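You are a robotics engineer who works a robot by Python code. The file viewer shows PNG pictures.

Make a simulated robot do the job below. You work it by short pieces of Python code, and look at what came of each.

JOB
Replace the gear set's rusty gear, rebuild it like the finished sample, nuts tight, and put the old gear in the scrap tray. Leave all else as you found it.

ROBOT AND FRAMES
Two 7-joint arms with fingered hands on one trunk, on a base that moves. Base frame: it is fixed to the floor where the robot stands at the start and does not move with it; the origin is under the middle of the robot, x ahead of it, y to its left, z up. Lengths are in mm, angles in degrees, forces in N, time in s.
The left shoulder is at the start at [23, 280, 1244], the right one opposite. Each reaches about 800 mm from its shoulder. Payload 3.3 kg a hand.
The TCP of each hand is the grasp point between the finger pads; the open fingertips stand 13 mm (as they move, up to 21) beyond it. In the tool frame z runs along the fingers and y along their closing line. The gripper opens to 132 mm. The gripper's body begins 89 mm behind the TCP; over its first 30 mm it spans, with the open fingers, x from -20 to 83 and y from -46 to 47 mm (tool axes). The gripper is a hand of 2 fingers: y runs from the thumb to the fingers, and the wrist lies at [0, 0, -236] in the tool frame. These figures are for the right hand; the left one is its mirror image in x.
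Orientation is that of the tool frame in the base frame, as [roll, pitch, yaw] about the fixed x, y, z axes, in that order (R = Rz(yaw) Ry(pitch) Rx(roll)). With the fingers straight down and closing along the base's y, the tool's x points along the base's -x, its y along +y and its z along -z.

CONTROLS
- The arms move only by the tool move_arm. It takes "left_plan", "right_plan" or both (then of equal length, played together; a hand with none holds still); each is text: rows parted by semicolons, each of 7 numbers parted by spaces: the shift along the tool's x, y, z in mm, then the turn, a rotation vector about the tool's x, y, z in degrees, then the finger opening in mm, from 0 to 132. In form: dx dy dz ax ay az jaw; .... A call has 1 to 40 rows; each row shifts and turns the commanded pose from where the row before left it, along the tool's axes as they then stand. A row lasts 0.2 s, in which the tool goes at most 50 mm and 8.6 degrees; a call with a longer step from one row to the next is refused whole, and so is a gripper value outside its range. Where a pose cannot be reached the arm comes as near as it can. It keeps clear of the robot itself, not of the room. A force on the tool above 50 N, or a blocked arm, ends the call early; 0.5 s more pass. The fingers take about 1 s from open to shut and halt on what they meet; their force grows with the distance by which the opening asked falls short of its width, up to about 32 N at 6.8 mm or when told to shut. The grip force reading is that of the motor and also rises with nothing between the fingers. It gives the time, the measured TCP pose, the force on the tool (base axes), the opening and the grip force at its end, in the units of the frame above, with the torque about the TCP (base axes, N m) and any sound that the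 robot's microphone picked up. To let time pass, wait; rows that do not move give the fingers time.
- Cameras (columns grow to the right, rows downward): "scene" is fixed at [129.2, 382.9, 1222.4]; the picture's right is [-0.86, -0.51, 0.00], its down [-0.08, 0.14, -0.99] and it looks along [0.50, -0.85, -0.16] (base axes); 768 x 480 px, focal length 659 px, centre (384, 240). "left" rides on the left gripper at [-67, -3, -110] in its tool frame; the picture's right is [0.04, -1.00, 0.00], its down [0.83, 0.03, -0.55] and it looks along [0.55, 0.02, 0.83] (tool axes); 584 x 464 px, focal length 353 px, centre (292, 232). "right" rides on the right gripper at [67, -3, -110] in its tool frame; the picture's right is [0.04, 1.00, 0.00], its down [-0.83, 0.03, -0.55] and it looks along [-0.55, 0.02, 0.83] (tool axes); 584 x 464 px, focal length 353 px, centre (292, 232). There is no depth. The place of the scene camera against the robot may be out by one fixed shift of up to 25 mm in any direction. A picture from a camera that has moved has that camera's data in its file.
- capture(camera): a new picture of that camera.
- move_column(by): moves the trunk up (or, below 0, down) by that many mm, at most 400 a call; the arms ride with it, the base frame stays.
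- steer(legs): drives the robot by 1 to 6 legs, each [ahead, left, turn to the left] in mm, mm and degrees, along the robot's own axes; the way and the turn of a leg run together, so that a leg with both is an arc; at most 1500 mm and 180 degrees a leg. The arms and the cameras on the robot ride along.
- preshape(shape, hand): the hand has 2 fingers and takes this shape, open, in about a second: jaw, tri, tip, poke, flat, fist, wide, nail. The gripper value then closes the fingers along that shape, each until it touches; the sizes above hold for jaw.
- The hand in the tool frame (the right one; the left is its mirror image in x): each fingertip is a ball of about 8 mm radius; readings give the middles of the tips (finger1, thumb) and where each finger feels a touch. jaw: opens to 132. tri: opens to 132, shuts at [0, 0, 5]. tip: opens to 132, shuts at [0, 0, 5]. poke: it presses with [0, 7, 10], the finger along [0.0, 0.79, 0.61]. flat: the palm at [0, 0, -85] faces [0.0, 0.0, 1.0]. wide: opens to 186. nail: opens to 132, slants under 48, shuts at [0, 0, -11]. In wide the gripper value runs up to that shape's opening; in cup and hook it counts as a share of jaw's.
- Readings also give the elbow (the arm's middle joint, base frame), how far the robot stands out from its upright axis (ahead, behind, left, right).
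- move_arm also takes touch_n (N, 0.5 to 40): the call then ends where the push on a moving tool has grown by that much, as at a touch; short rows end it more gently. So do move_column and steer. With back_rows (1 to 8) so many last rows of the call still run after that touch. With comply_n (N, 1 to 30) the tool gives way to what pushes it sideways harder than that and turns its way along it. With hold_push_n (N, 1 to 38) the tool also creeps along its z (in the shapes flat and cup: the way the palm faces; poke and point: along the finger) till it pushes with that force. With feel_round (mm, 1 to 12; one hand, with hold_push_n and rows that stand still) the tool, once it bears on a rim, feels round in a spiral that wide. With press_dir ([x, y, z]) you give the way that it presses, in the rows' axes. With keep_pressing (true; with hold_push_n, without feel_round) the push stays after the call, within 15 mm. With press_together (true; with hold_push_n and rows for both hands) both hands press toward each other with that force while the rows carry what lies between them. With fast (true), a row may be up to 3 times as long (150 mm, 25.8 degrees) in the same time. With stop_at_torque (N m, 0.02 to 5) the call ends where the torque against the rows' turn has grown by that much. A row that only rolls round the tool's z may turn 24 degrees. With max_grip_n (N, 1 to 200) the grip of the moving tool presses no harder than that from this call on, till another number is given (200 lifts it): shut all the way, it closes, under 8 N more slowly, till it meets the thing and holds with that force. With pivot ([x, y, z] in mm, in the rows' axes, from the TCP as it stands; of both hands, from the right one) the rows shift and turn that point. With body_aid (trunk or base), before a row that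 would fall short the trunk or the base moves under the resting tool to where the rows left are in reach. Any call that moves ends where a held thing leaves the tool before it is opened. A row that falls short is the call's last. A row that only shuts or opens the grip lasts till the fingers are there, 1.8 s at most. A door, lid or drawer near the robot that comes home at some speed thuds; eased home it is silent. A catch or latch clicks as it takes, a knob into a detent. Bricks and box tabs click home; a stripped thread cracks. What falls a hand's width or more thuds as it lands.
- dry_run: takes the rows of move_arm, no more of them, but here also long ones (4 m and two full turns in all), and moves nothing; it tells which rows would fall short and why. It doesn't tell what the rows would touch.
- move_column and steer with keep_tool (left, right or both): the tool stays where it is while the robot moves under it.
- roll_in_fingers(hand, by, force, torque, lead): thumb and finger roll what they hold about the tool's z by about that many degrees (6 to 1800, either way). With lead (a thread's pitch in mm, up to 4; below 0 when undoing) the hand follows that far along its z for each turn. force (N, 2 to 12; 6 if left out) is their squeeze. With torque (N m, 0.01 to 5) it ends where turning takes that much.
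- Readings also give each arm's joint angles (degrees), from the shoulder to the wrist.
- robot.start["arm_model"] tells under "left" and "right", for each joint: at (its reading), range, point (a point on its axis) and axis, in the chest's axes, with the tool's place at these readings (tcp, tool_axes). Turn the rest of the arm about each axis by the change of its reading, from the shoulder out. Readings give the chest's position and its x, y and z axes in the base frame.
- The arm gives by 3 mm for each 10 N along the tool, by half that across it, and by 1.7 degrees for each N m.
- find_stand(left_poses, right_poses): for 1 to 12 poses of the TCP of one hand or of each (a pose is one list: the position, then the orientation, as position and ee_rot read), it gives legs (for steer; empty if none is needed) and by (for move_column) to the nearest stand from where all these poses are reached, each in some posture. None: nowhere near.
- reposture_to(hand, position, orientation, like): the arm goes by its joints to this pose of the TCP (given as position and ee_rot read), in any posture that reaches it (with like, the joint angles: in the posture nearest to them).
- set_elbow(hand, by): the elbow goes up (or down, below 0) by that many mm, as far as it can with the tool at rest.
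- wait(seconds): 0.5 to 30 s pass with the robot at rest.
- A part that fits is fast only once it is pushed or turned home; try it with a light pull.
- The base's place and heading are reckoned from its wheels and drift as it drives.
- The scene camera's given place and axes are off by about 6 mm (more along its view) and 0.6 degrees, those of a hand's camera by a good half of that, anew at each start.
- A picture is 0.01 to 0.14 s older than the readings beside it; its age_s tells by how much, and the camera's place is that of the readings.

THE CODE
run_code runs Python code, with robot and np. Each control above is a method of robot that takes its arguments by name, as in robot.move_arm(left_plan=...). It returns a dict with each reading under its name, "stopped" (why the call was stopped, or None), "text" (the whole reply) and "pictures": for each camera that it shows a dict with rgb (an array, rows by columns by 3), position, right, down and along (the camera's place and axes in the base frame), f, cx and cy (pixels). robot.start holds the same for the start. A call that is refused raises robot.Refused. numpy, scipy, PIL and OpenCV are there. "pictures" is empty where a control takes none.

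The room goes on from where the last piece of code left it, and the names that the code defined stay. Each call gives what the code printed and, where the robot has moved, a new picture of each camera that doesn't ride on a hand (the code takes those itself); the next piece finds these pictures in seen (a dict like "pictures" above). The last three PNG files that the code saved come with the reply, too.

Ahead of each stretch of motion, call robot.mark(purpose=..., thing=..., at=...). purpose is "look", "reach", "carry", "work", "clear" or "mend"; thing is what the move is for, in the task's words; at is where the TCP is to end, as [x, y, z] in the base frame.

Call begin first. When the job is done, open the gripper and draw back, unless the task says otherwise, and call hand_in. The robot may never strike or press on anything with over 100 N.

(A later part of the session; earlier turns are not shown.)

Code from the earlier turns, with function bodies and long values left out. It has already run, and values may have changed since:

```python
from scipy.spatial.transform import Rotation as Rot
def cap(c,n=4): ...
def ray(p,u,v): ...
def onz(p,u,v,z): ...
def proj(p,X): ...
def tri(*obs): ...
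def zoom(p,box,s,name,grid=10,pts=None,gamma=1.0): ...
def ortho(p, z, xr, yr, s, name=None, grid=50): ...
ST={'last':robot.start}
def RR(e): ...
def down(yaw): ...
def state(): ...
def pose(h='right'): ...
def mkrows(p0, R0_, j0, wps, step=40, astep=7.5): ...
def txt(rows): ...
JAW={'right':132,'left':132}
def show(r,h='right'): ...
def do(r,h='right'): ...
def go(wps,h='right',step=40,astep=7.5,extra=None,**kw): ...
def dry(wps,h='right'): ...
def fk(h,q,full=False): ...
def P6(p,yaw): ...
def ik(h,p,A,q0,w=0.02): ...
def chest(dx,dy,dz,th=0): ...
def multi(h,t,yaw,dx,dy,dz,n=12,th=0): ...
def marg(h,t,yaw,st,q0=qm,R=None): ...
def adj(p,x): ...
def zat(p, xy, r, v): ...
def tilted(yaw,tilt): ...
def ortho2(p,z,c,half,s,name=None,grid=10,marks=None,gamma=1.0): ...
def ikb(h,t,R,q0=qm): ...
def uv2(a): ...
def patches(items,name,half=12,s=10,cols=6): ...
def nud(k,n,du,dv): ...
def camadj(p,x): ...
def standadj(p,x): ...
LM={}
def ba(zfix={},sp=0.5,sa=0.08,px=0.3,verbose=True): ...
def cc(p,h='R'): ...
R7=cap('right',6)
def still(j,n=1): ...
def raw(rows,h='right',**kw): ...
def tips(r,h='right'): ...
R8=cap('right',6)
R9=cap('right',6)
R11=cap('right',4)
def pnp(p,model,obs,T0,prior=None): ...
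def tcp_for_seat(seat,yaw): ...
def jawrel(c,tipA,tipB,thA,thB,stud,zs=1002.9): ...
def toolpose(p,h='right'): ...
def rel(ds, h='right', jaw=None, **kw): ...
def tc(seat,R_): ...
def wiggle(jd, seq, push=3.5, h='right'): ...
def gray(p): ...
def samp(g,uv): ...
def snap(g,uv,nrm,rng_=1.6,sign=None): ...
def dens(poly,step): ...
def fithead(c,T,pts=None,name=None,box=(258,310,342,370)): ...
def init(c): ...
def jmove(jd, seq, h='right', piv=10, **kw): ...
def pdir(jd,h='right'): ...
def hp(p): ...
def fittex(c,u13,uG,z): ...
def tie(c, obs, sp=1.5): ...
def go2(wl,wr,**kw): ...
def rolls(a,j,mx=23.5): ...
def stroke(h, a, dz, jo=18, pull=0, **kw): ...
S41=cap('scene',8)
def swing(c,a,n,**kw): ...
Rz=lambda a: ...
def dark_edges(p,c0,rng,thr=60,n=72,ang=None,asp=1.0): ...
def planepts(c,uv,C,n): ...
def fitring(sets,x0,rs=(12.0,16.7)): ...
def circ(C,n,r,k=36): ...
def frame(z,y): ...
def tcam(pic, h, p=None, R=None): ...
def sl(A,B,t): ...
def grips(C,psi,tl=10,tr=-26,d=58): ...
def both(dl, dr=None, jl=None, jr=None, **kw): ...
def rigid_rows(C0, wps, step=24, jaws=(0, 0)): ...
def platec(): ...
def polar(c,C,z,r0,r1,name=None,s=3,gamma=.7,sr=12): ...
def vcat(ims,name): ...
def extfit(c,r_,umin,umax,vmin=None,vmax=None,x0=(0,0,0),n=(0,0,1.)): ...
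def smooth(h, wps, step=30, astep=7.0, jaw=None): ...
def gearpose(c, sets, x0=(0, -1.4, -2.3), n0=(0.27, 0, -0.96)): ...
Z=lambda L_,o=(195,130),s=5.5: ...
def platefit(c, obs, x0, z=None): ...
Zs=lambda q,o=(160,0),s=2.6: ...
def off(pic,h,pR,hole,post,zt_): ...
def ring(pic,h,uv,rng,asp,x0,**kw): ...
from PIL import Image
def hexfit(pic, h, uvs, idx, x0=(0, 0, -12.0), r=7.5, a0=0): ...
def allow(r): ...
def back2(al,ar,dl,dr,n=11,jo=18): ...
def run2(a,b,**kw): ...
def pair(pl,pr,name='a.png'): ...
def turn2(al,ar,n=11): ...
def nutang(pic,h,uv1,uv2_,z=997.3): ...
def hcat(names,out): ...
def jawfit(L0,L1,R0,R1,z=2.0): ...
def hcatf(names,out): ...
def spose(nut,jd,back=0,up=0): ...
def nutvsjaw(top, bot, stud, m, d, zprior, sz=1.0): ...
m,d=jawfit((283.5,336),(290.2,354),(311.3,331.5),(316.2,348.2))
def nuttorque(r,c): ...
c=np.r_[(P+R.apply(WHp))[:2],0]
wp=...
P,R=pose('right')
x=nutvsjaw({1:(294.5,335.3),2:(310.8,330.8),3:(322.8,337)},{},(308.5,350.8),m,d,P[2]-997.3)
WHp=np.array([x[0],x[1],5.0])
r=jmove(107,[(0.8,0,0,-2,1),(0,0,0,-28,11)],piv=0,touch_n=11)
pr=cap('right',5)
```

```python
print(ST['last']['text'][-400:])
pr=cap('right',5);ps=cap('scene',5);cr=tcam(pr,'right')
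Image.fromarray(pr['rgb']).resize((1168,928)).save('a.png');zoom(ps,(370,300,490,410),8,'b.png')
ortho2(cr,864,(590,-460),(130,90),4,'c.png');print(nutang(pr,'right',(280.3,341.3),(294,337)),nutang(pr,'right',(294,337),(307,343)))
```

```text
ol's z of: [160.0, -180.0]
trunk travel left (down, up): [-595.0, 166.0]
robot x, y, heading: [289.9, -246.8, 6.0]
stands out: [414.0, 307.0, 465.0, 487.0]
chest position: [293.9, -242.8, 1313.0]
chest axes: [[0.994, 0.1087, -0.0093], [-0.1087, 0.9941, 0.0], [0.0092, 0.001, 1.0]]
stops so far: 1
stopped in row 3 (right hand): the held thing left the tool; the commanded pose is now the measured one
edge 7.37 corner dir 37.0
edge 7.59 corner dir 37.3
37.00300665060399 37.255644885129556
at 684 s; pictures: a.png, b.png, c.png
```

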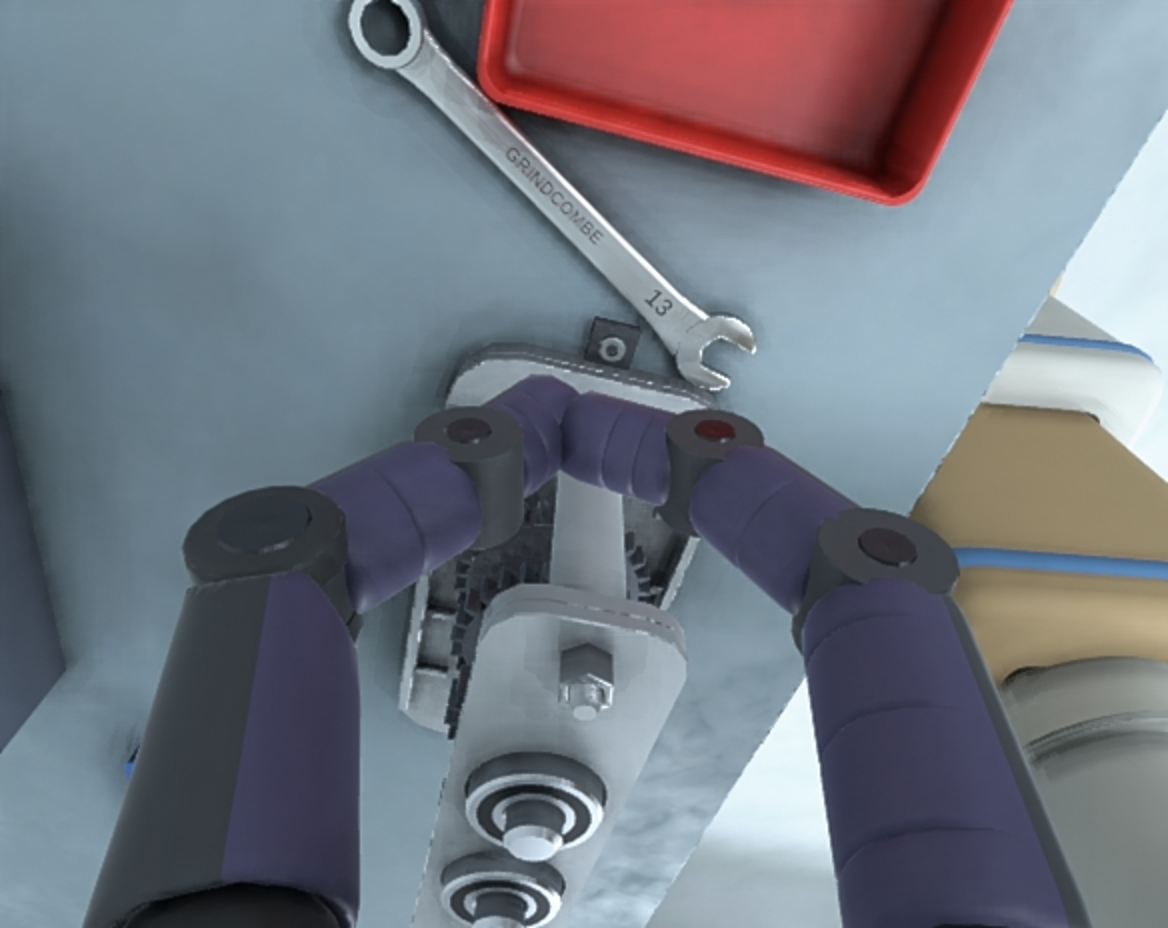

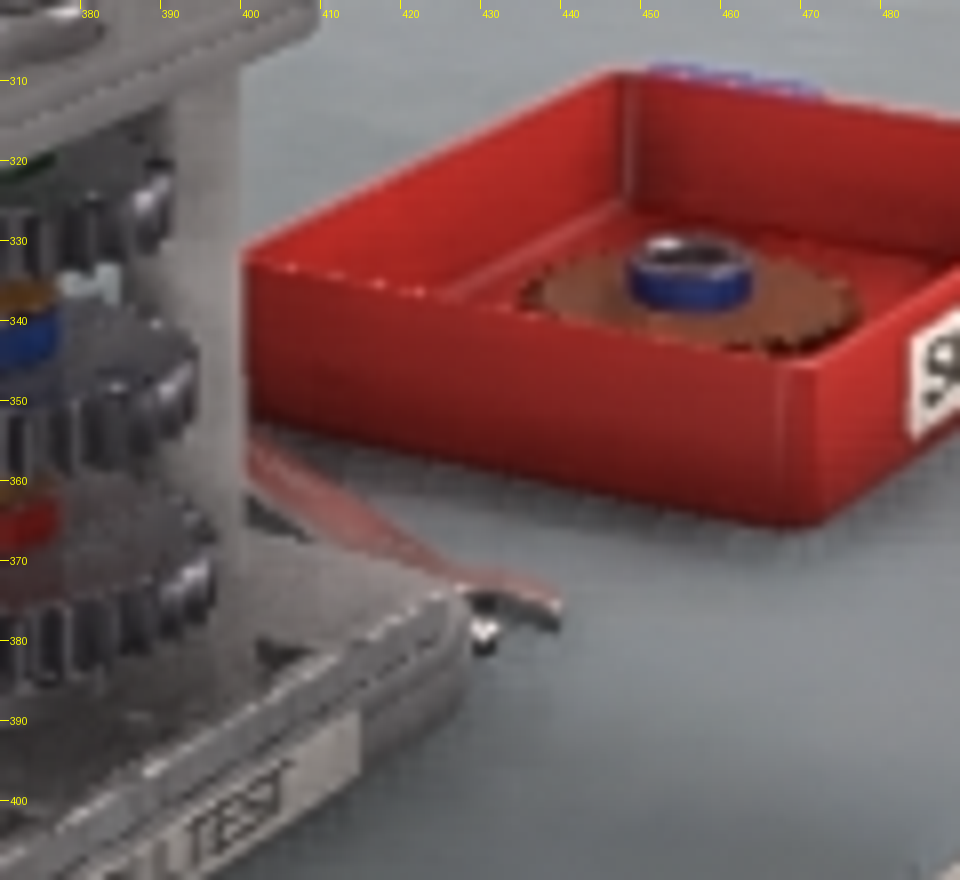

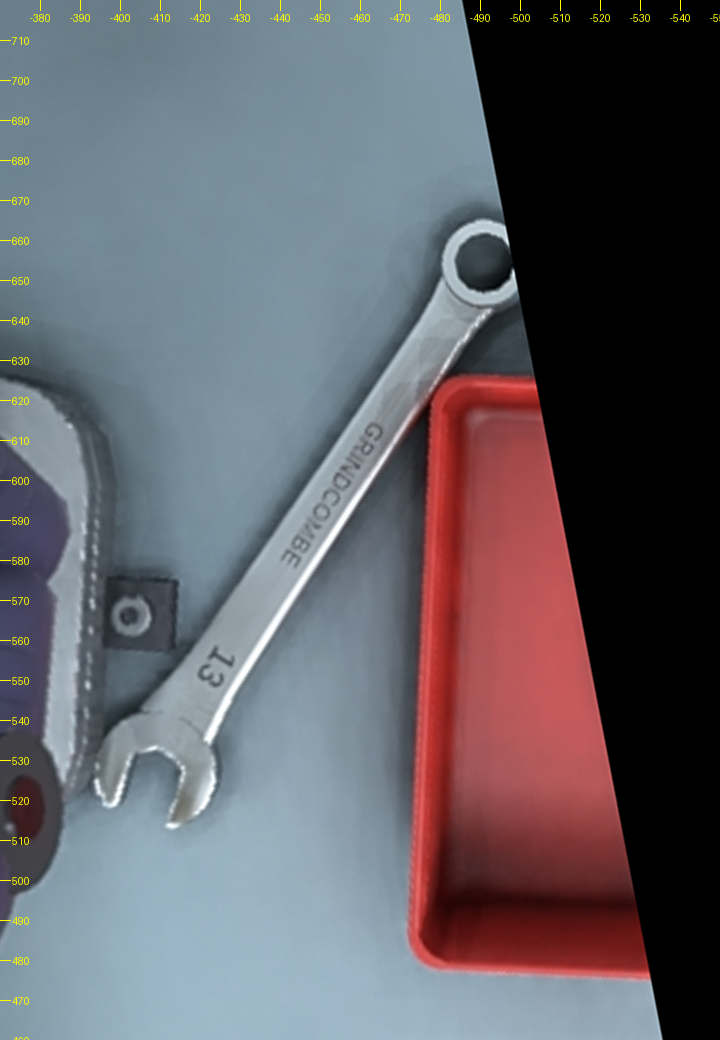

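```python
RG=onz(cr,193,13.5,868.5);print(RG)
robot.mark(purpose='mend',thing='spanner',at=[654,-491,882])
RRG=down(163)
dry([((654,-491,885),RRG,31),((654,-491,856),RRG,31)])
r=do(robot.preshape(shape='nail',hand='right'));JAW['right']=132
b=smooth('right',[((635,-474,985),down(135),50),((655,-490,935),down(161),32),((654.5,-491,903),RRG,31)],step=24)
r=raw(b+still(31,1),'right');tips(r)
pr=cap('right',5);cr=tcam(pr,'right');Image.fromarray(pr['rgb']).resize((1168,928)).save('a.png')
ortho2(cr,868.5,(654,-491),20,18,'b.png',grid=5)
```

```text
[ 653.15  -491.615  868.5  ]
every row is in reach
right fingertips at the last pose, as now bent (base frame): [[654.0, -492.0, 856.0], [657.0, -483.0, 851.0]]
t 685.3 stop: None | p [579.4, -444.6, 998.7] rot [-179.7, -0.3, -81.3] F [-0.4, -0.1, 0.4] T [-0.01, 0.0, -0.01] open 130.8 grip 0.1 q [106.8, 33.3, -113.9, 136.9, -70.3, -1.5, 8.1]
    stops so far: 1
t 689.1 stop: None | p [655.5, -492.8, 902.1] rot [-179.9, 0.1, -17.3] F [-0.3, 0.5, 0.5] T [0.0, -0.02, 0.01] open 30.4 grip 0.1 q [94.5, 38.4, -124.4, 109.5, -58.6, -7.0, -88.4]
    right joints allow a turn about the tool's z of: [260.0, -90.0] / stops so far: 1
{'right_fingertips': [[-0.2, 23.1, -11.4], [0.3, -24.6, -10.7]]}
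at 689 s; pictures: scene, a.png, b.png
```

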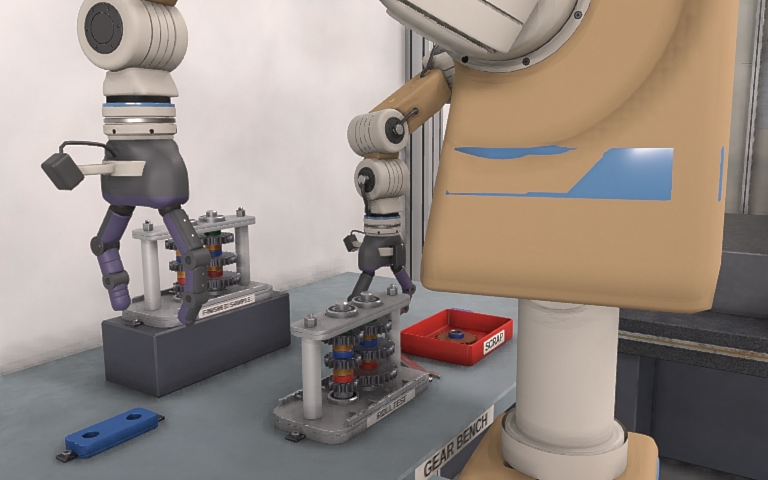

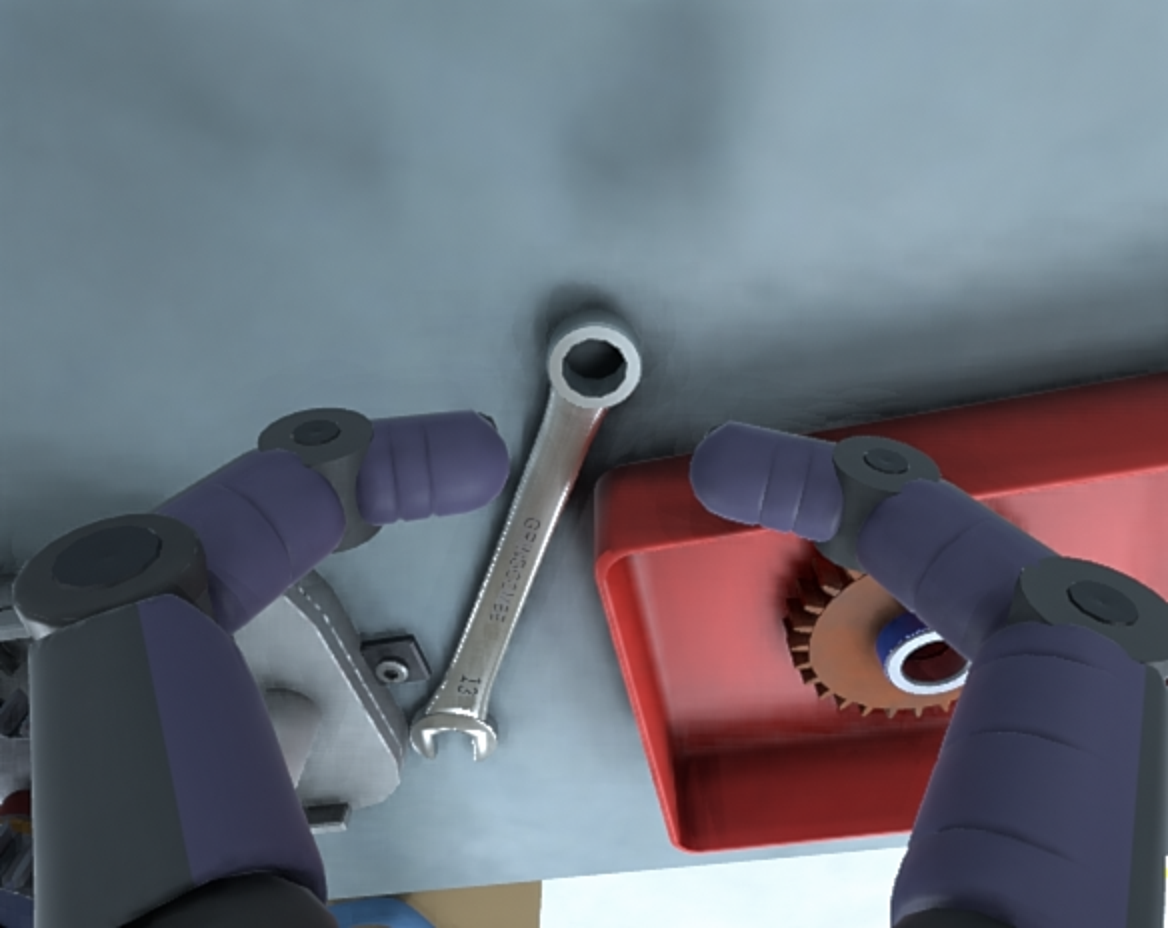

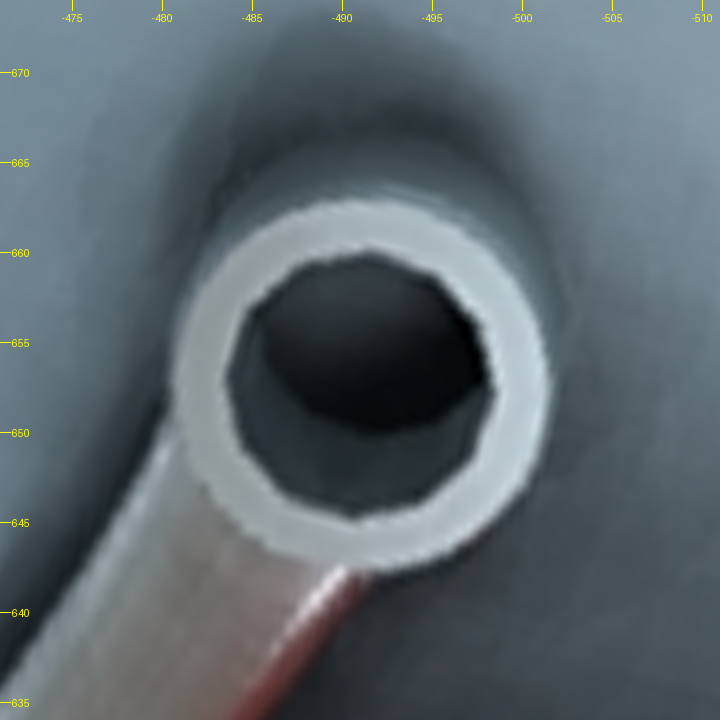

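```python
print('rim',onz(cr,308,274.5,896),onz(cr,500,245,896),onz(cr,583,232,896),'base',onz(cr,310,233.5,860),onz(cr,450,208,860),onz(cr,583,187,860))
P,R=pose('right');ringc=np.array([652.6,-491.1,868.5])
d=ringc-(P+R.apply([0,-0.8,-11]));d[2]=0;print(d)
T=P+d
for s,z in ((58,877),(63,896)):
    print([ (T+R.apply([x_,s,0]))[:2].round(1) for x_ in (-11,11)])
```

```text
rim [ 622.569 -488.052  896.   ] [ 618.448 -567.377  896.   ] [ 616.958 -598.475  896.   ] base [ 619.396 -489.225  860.   ] [ 616.823 -560.139  860.   ] [ 612.787 -621.238  860.   ]
[-3.151  0.96   0.   ]
[array([ 624.6, -543.9]), array([ 645.6, -550.5])]
[array([ 623.1, -548.7]), array([ 644.1, -555.3])]
at 689 s; pictures: none, as the robot has not moved
```

```python
r=rel([(d*0.8+[0,0,-8],2),(d*0.2+[0,0,-28],6),((0,0,-11),6)],'right',jaw=29,touch_n=3);tips(r)
pr=cap('right',5);cr=tcam(pr,'right');zoom(pr,(160,170,460,464),3.5,'a.png',grid=20)
```

```text
t 692.7 stop: stopped in row 14 (right hand): the force on the tool changed by as much as was asked; the commanded pose now lies on the row's line, as far along as the tool got | p [651.7, -492.3, 857.1] rot [-179.9, 0.1, -17.3] F [0.5, -0.3, 0.6] T [-0.02, 0.0, 0.01] open 29.2 grip 0.1 q [85.1, 37.2, -122.7, 102.8, -55.5, -11.5, -93.3]
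    right joints allow a turn about the tool's z of: [270.0, -80.0] / stops so far: 1 / stopped in row 14 (right hand): the force on the tool changed by as much as was asked; the commanded pose now lies on the row's line, as far along as the tool got
{'right_fingertips': [[-0.1, 21.3, -11.3], [-0.2, -23.1, -10.5]], 'right_touch': [[1.2, 17.7, -3.5], None]}
at 693 s; pictures: scene, a.png
```

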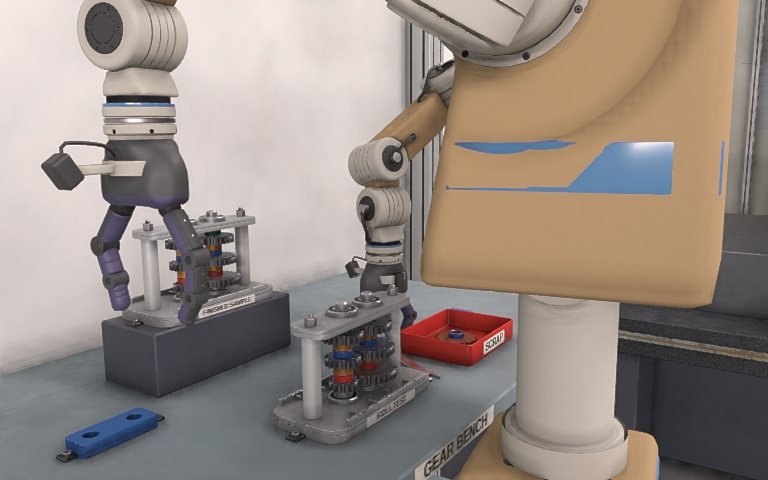

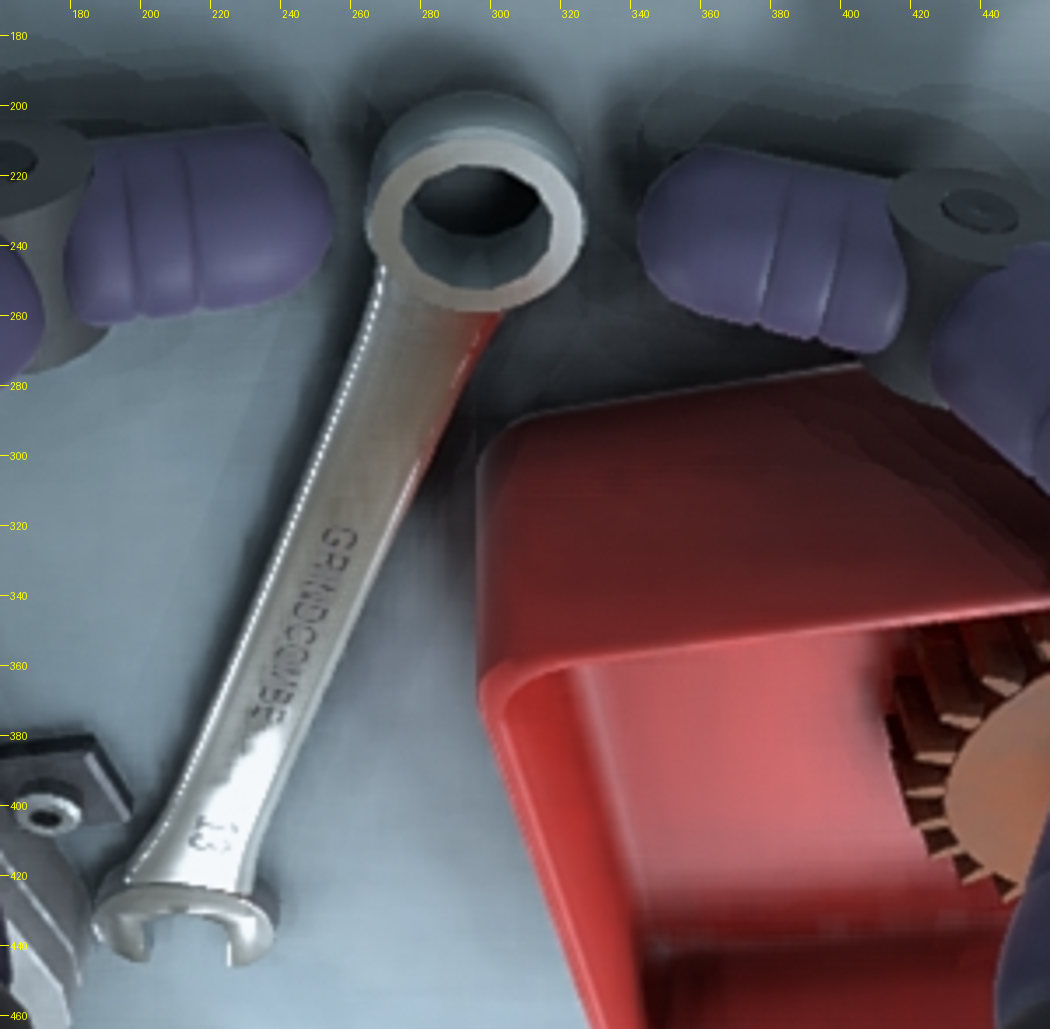

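```python
r=raw([[0,-0.8,0,0,0,0,29]]+still(0,3),'right',hold_push_n=3,max_grip_n=9);tips(r)
pr0=cap('right',4);zoom(pr0,(160,170,360,464),3,'t1.png',grid=20)
r=raw(still(0,3),'right',max_grip_n=200);tips(r)
pr1=cap('right',4);zoom(pr1,(160,170,360,464),3,'t2.png',grid=20);hcatf(['t1.png','t2.png'],'a.png')
```

```text
t 694.2 stop: None | p [651.8, -492.1, 854.9] rot [-179.9, 0.1, -17.3] F [1.1, 0.3, 0.9] T [-0.03, 0.01, -0.01] open 17.5 grip 8.9 q [84.9, 37.1, -122.7, 102.6, -55.3, -11.6, -93.4]
    right joints allow a turn about the tool's z of: [270.0, -80.0] / stops so far: 1
{'right_fingertips': [[0.3, 13.8, -13.0], [-0.3, -18.6, -12.4]], 'right_touch': [[2.0, 9.4, -9.6], [-0.9, -12.3, -11.0]]}
t 695.0 stop: None | p [651.6, -491.5, 856.8] rot [-179.8, 0.1, -17.3] F [-0.2, 0.2, 2.6] T [0.0, -0.01, -0.05] open 14.0 grip 32.5 q [85.0, 37.1, -122.7, 102.7, -55.4, -11.6, -93.3]
    right joints allow a turn about the tool's z of: [270.0, -80.0] / stops so far: 1
{'right_fingertips': [[-0.3, 14.0, -11.3], [0.1, -17.7, -11.5]], 'right_touch': [[2.7, 8.7, -5.7], [-2.6, -12.4, -6.7]]}
at 695 s; pictures: scene, a.png
```

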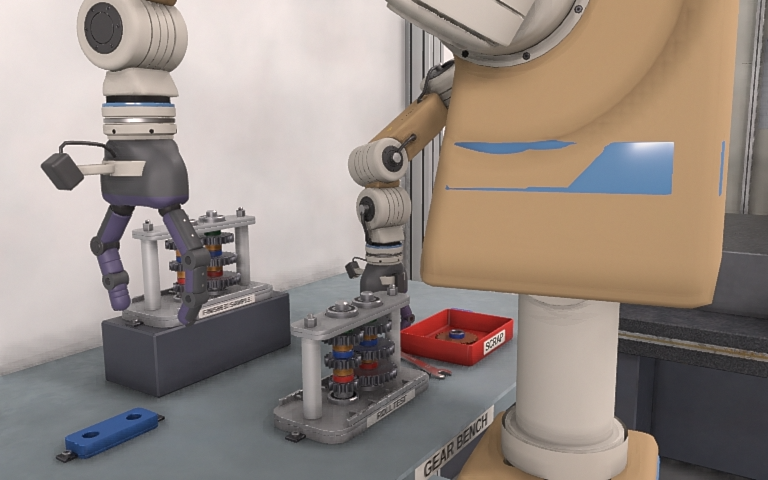

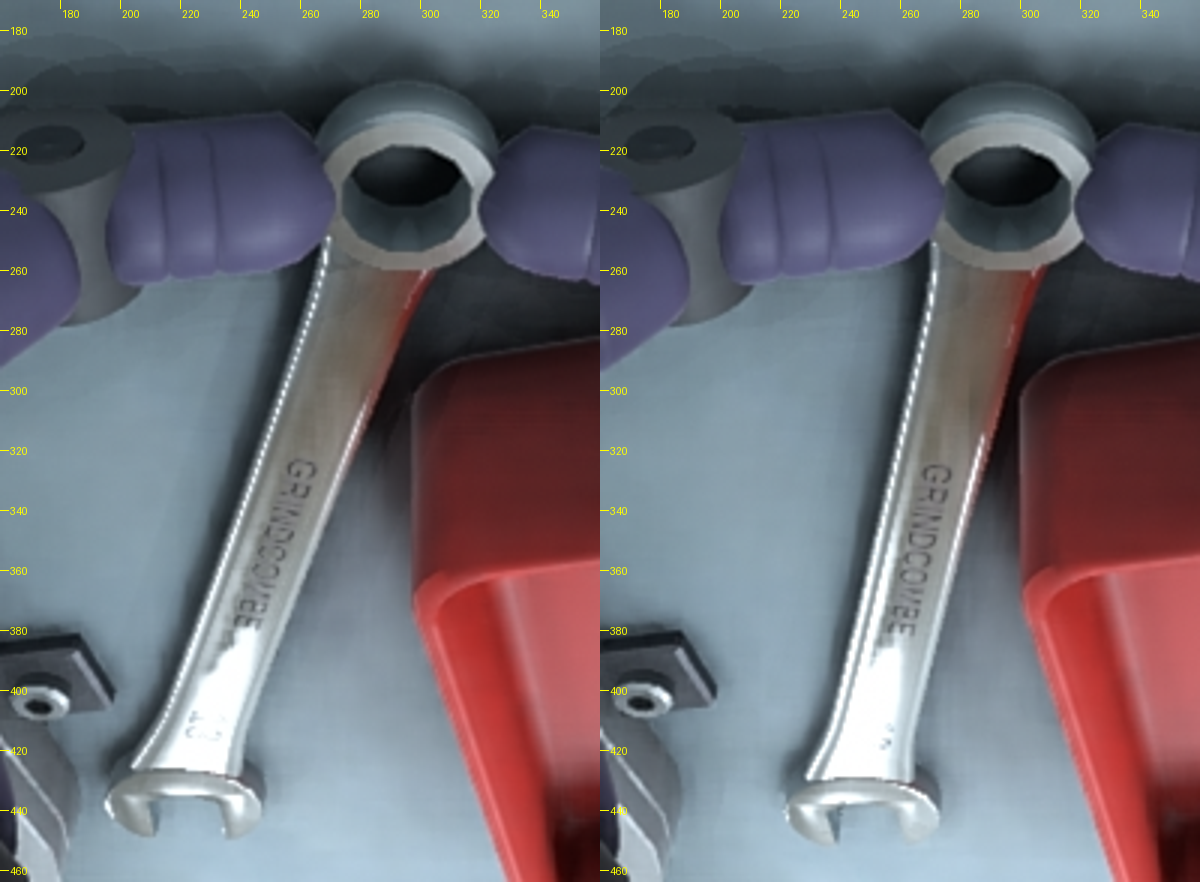

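```python
robot.mark(purpose='carry',thing='spanner',at=[653,-489,866])
r=rel([((1.0,3,10),3),((0,0,0),2)],'right');tips(r)
pr=cap('right',4);zoom(pr,(180,170,380,464),3,'a.png',grid=20);ps=cap('scene',5);zoom(ps,(380,320,470,400),10,'b.png')
```

```text
t 696.1 stop: None | p [653.5, -489.4, 866.6] rot [-179.9, 0.2, -17.1] F [-0.5, 1.0, -0.2] T [0.0, 0.0, -0.03] open 11.6 grip 32.4 q [86.3, 37.0, -122.0, 103.8, -56.8, -10.9, -92.1]
    right joints allow a turn about the tool's z of: [270.0, -80.0] / stops so far: 1
{'right_fingertips': [[-0.4, 13.4, -10.8], [-0.1, -15.4, -12.0]], 'right_touch': [[0.8, 7.5, -8.9], [-0.7, -10.8, -9.0]]}
at 696 s; pictures: scene, a.png, b.png
```

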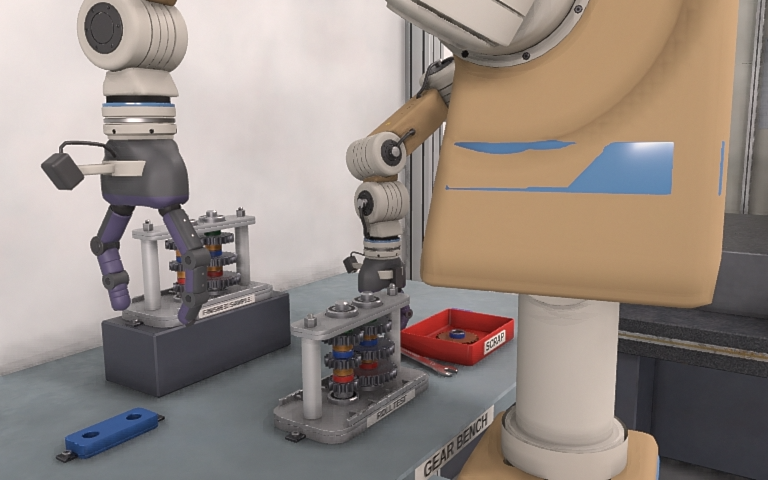

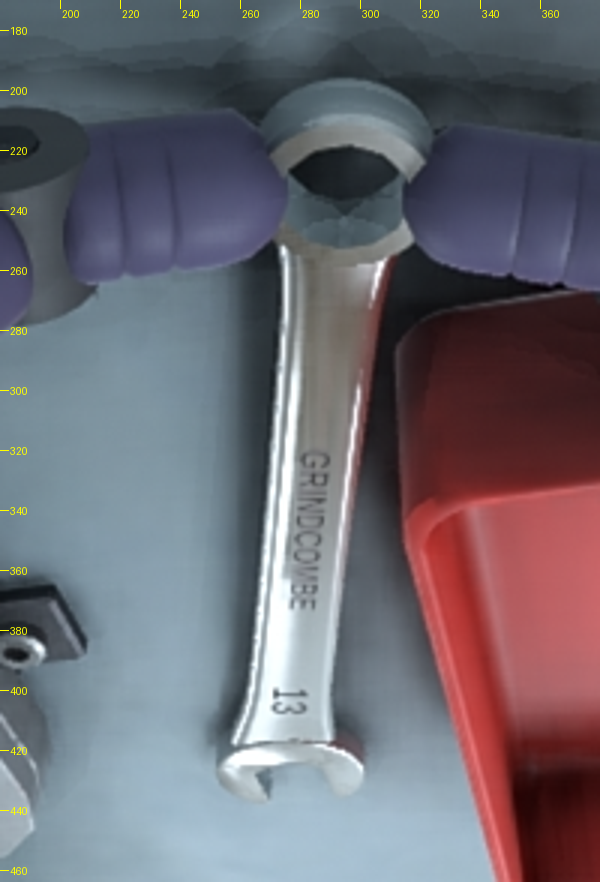

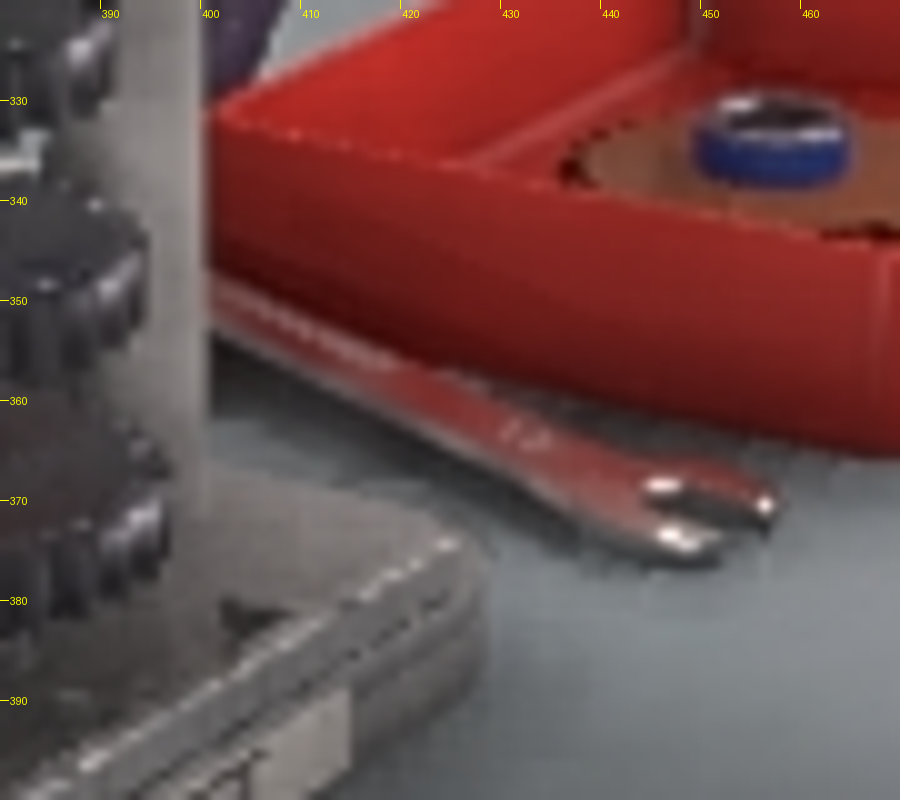

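```python
Ts=[];Fs=[]
for i in range(12):
    q=robot.capture(camera='right')
    if 'right_wrist_torque' in q: Ts.append(q['right_wrist_torque']);Fs.append(q['right_force'])
print(len(Ts), list(q.keys())[:12])
if Ts:
    P,R=pose('right');print(R.inv().apply(np.mean(Ts,0)),np.std(Ts,0),np.mean(Fs,0),np.std(Fs,0))
```

```text
0 ['stopped', 'text', 'taken', 'pictures']
at 696 s; pictures: none, as the robot has not moved
```

```python
Ts=[];Fs=[]
for i in range(3):
    q=robot.wait(seconds=0.5);Ts.append(q['right_wrist_torque']);Fs.append(q['right_force'])
do(q);tips(q);P,R=pose('right');print(Ts,Fs,R.inv().apply(np.mean(Ts,0)))
pr=cap('right',4);zoom(pr,(180,170,380,464),3,'a.png',grid=20)
```

```text
t 697.6 stop: None | p [653.4, -489.4, 866.5] rot [-179.9, 0.2, -17.1] F [0.4, 0.1, -0.6] T [-0.03, -0.03, 0.0] open 11.4 grip 32.0 q [86.3, 37.0, -122.0, 103.8, -56.8, -10.9, -92.1]
    stops so far: 1
{'right_fingertips': [[0.2, 13.2, -12.2], [-0.1, -15.4, -12.0]], 'right_touch': [[-0.1, 8.4, -10.4], [-0.8, -10.4, -10.1]]}
[[0.02, 0.0, -0.03], [0.0, 0.01, 0.02], [-0.03, -0.03, 0.0]] [[-0.1, 0.0, -1.4], [0.3, 0.3, -0.4], [0.4, 0.1, -0.6]] [-0.001  0.007  0.003]
at 698 s; pictures: scene, a.png
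```

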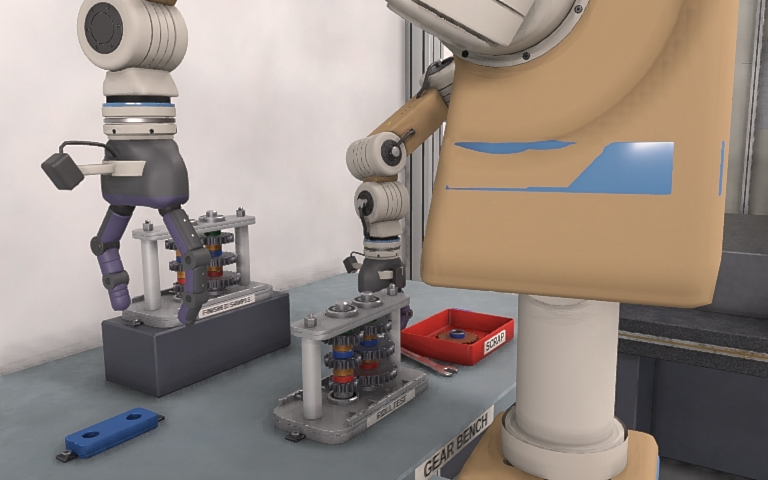

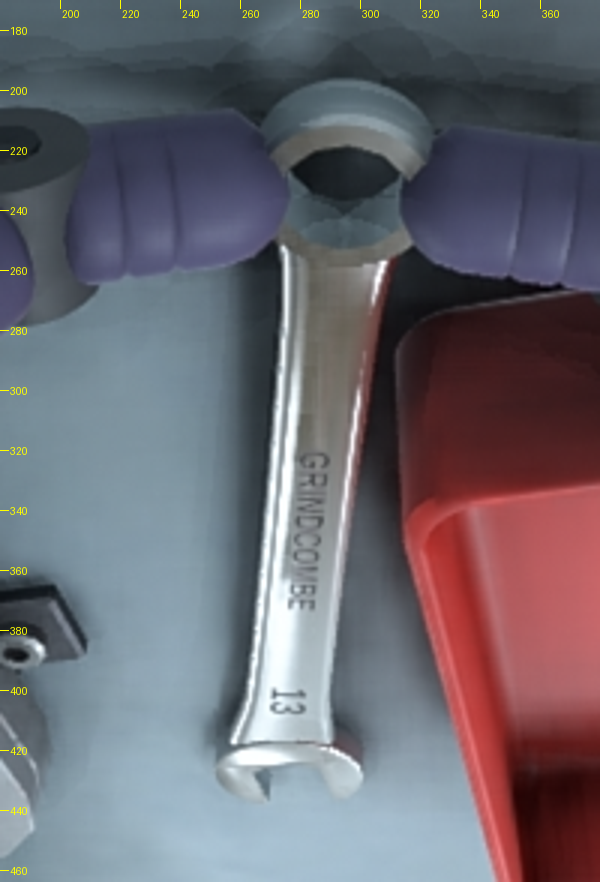

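```python
for i,q in enumerate((R7,R8,R9,R11)): zoom(q,(240,150,360,390),2.5,'t%d.png'%i,grid=20)
hcatf(['t0.png','t1.png','t2.png','t3.png'],'a.png')
zoom(pr,(250,190,345,275),10,'b.png',gamma=0.6)
for n in ('L26','L27','S33','S37','S40','S41'):
    print(n, n in globals())
zoom(S41,(285,285,345,335),16,'c.png',gamma=0.7)
```

```text
L26 True
L27 True
S33 True
S37 True
S40 True
S41 True
at 698 s; pictures: a.png, b.png, c.png
```

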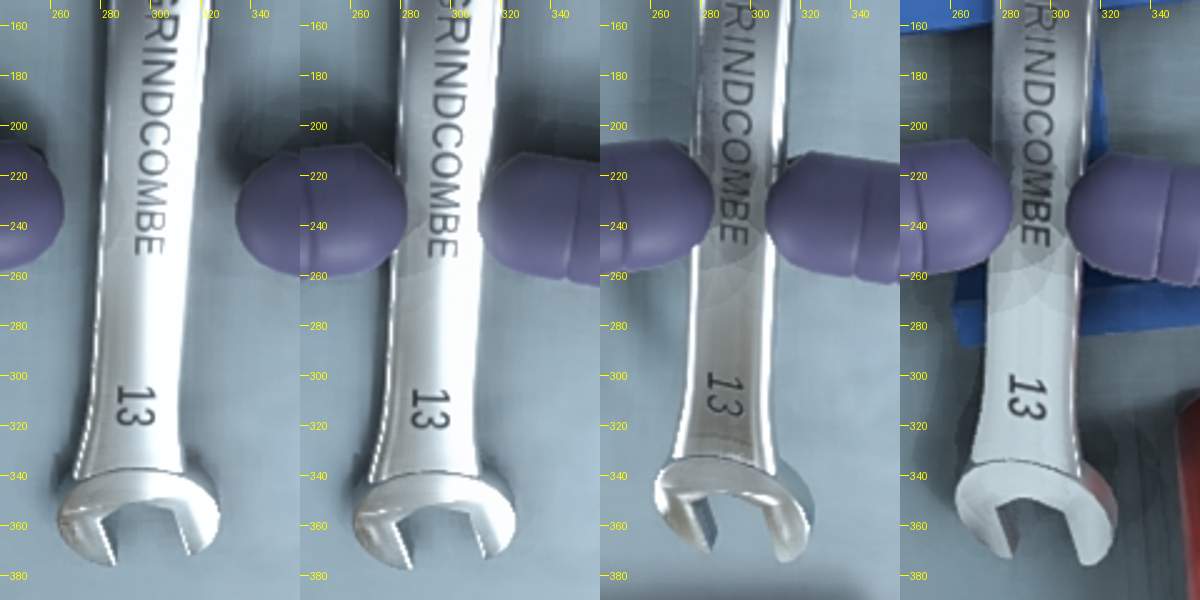

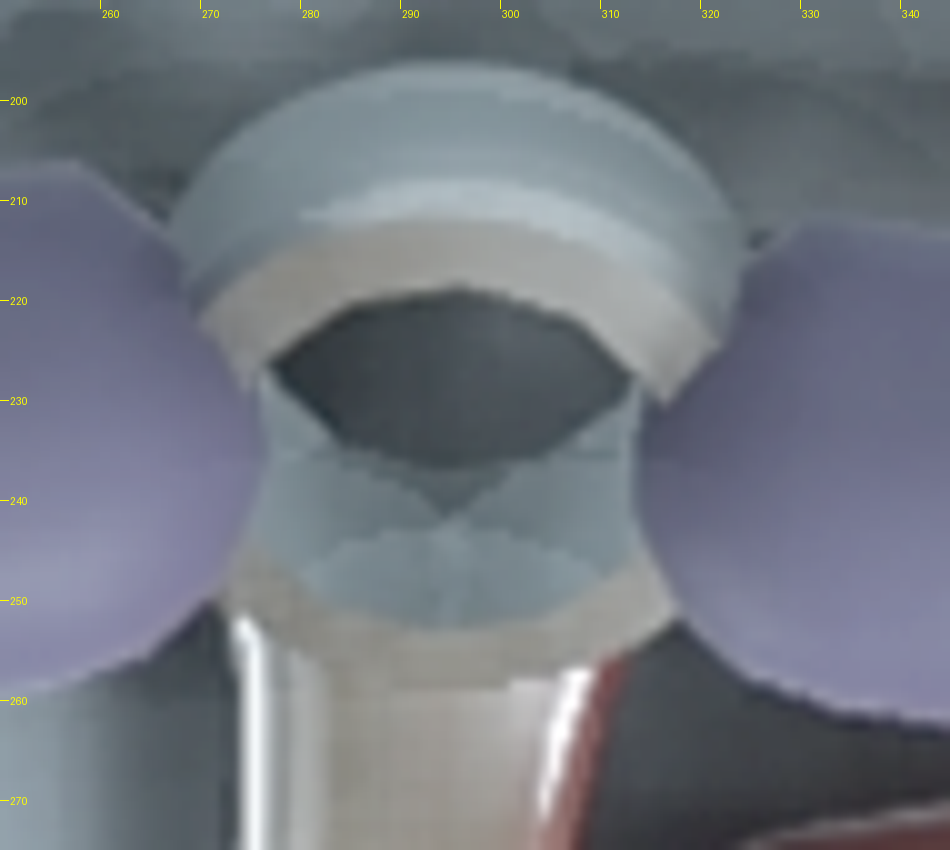

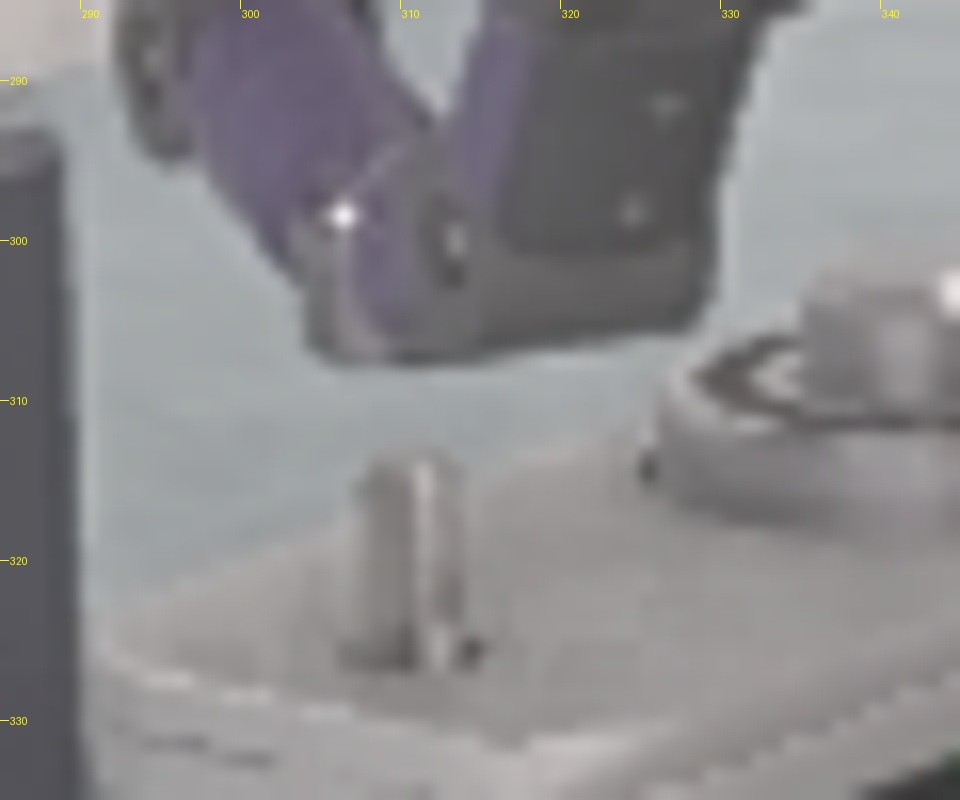

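```python
P,R=pose('right');cr=tcam(pr,'right')
hd=onz(cr,276.5,427,866);print('head',hd,np.linalg.norm((hd-P)[:2]),np.degrees(np.arctan2(*(hd-P)[1::-1])),R.as_euler('xyz',degrees=True)[2]+180)
dl=(R.as_euler('xyz',degrees=True)[2]+180)-np.degrees(np.arctan2(*(hd-P)[1::-1]));print(dl)
K=[((560,-446),-16,888),((605,-450),-26,902),((645,-462),-48,907),((662,-520),-75,907),((655,-590),-92,907),((638.5,-642),-102,907)]
wp=[]
for h_,a_,z in K:
    L=np.sqrt(152**2-(z-856)**2);wp.append((np.r_[np.array(h_)+L*uv2(a_)[:2],z],down(a_+180+dl)))
    print(wp[-1][0].round())
b=smooth('right',wp,step=18,astep=5);print(len(b))
print(robot.dry_run(right_plan=txt(b))['text'])
# room for the long grip later
for nut,js in (('studL',(208,203,193,150,135)),('studR',(187,160,125))):
    for lev in (70,110,130):
        out=[]
        for jd_ in js:
            Rr=down(jd_-15);p=np.r_[LM[nut][:2],997]-(20 if jd_>185 else 0)*uv2(jd_)-Rr.apply([-lev,3,0])*[1,1,0]
            rows=mkrows(P,R,0,[((680,-380,1010),down(170),0),(p,Rr,0)],100,20)
            out.append((jd_,'ok' if 'every row' in robot.dry_run(right_plan=txt(rows))['text'] else 'NO'))
        print(nut,lev,out)
```

```text
head [ 511.37 -438.85  866.  ] 150.75750838215407 160.408836389985 162.9
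2.4911636100150076
[ 703. -487.  888.]
[ 735. -514.  902.]
[ 741. -568.  907.]
[ 699. -658.  907.]
[ 650. -733.  907.]
[ 609. -782.  907.]
26
every row is in reach
right fingertips at the last pose, as now bent (base frame): [[595.0, -779.0, 919.0], [624.0, -784.0, 919.0]]
studL 70 [(208, 'NO'), (203, 'NO'), (193, 'NO'), (150, 'ok'), (135, 'ok')]
studL 110 [(208, 'NO'), (203, 'NO'), (193, 'NO'), (150, 'ok'), (135, 'ok')]
studL 130 [(208, 'NO'), (203, 'NO'), (193, 'NO'), (150, 'ok'), (135, 'ok')]
studR 70 [(187, 'ok'), (160, 'ok'), (125, 'ok')]
studR 110 [(187, 'ok'), (160, 'ok'), (125, 'ok')]
studR 130 [(187, 'ok'), (160, 'ok'), (125, 'ok')]
at 698 s; pictures: scene
```

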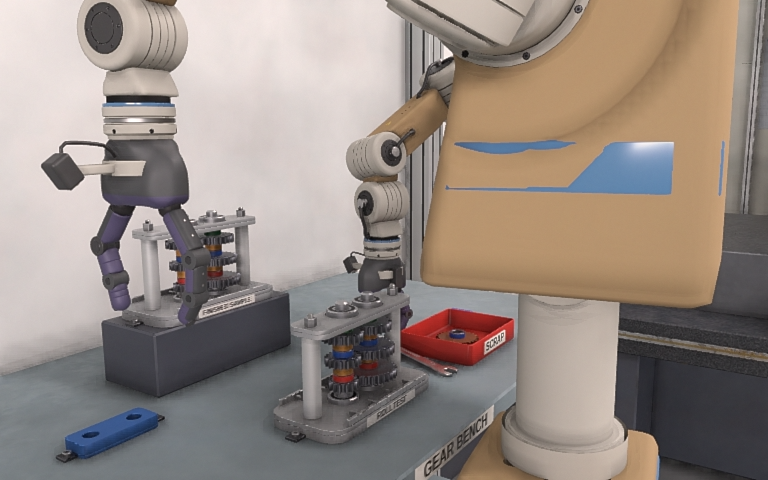

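```python
robot.mark(purpose='mend',thing='spanner to its rest',at=[609,-782,866])
r=raw(smooth('right',wp[:3],step=18,astep=5),'right');tips(r)
pr=cap('right',4);Image.fromarray(pr['rgb']).resize((1168,928)).save('a.png')
```

```text
t 701.2 stop: None | p [738.9, -567.1, 905.3] rot [179.8, -0.2, -45.5] F [-0.2, -0.5, -0.8] T [-0.04, -0.03, 0.02] open 11.3 grip 32.5 q [90.4, 42.2, -117.7, 83.0, -62.7, 3.0, -86.6]
    right joints allow a turn about the tool's z of: [270.0, -90.0] / stops so far: 1
{'right_fingertips': [[0.2, 13.2, -12.2], [-0.1, -15.4, -12.0]], 'right_touch': [[0.1, 7.4, -10.4], [-1.0, -11.2, -8.5]]}
at 701 s; pictures: scene, a.png
```

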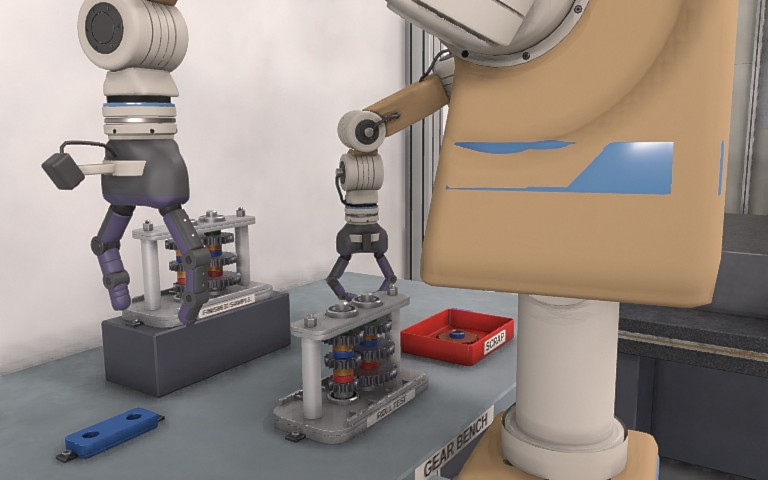

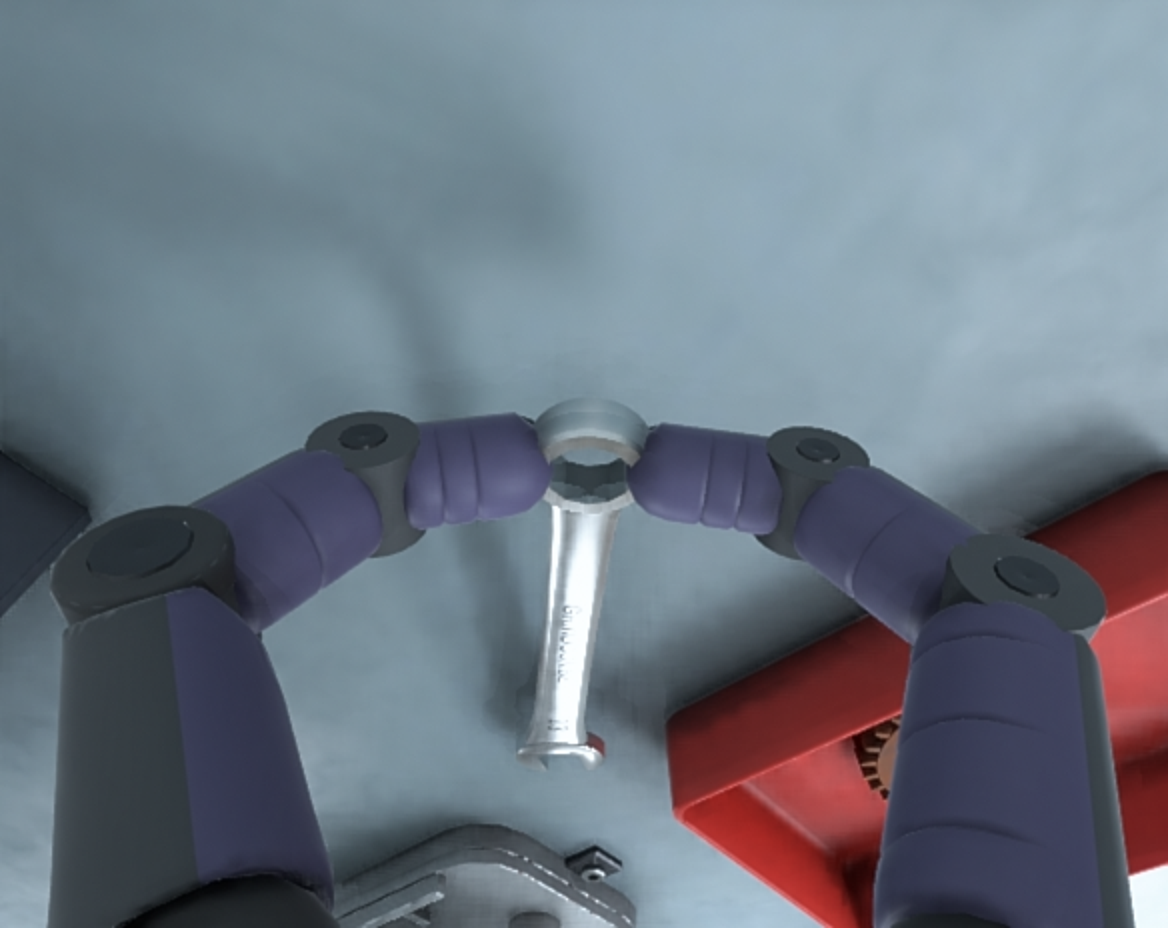

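```python
P,R=pose('right');cr=tcam(pr,'right');hd=onz(cr,280.3,378,868);print(hd,np.linalg.norm((hd-P)[:2]),(R.as_euler('xyz',degrees=True)[2]+180)-np.degrees(np.arctan2(*(hd-P)[1::-1])))
wp2=[(wp[3][0],wp[3][1]),(wp[4][0],wp[4][1]),(wp[5][0]+[3,0,0],down(79+2))]
r=raw(smooth('right',wp2,step=18,astep=5),'right');tips(r)
pr=cap('right',4);Image.fromarray(pr['rgb']).resize((1168,928)).save('a.png')
```

```text
[ 634.695 -453.262  868.   ] 154.3297367581609 2.02974939163326
t 704.9 stop: None | p [613.4, -782.8, 906.8] rot [179.9, 0.5, -99.0] F [0.6, 0.3, -0.1] T [-0.05, -0.02, 0.0] open 10.8 grip 32.5 q [88.3, 83.2, -114.0, 90.4, -63.7, -0.1, -67.5]
    right joints allow a turn about the tool's z of: [240.0, -100.0] / stops so far: 1
{'right_fingertips': [[0.2, 13.2, -12.2], [-0.1, -15.4, -12.0]], 'right_touch': [[0.0, 7.5, -10.2], [-2.1, -10.7, -9.8]]}
at 705 s; pictures: scene, a.png
```

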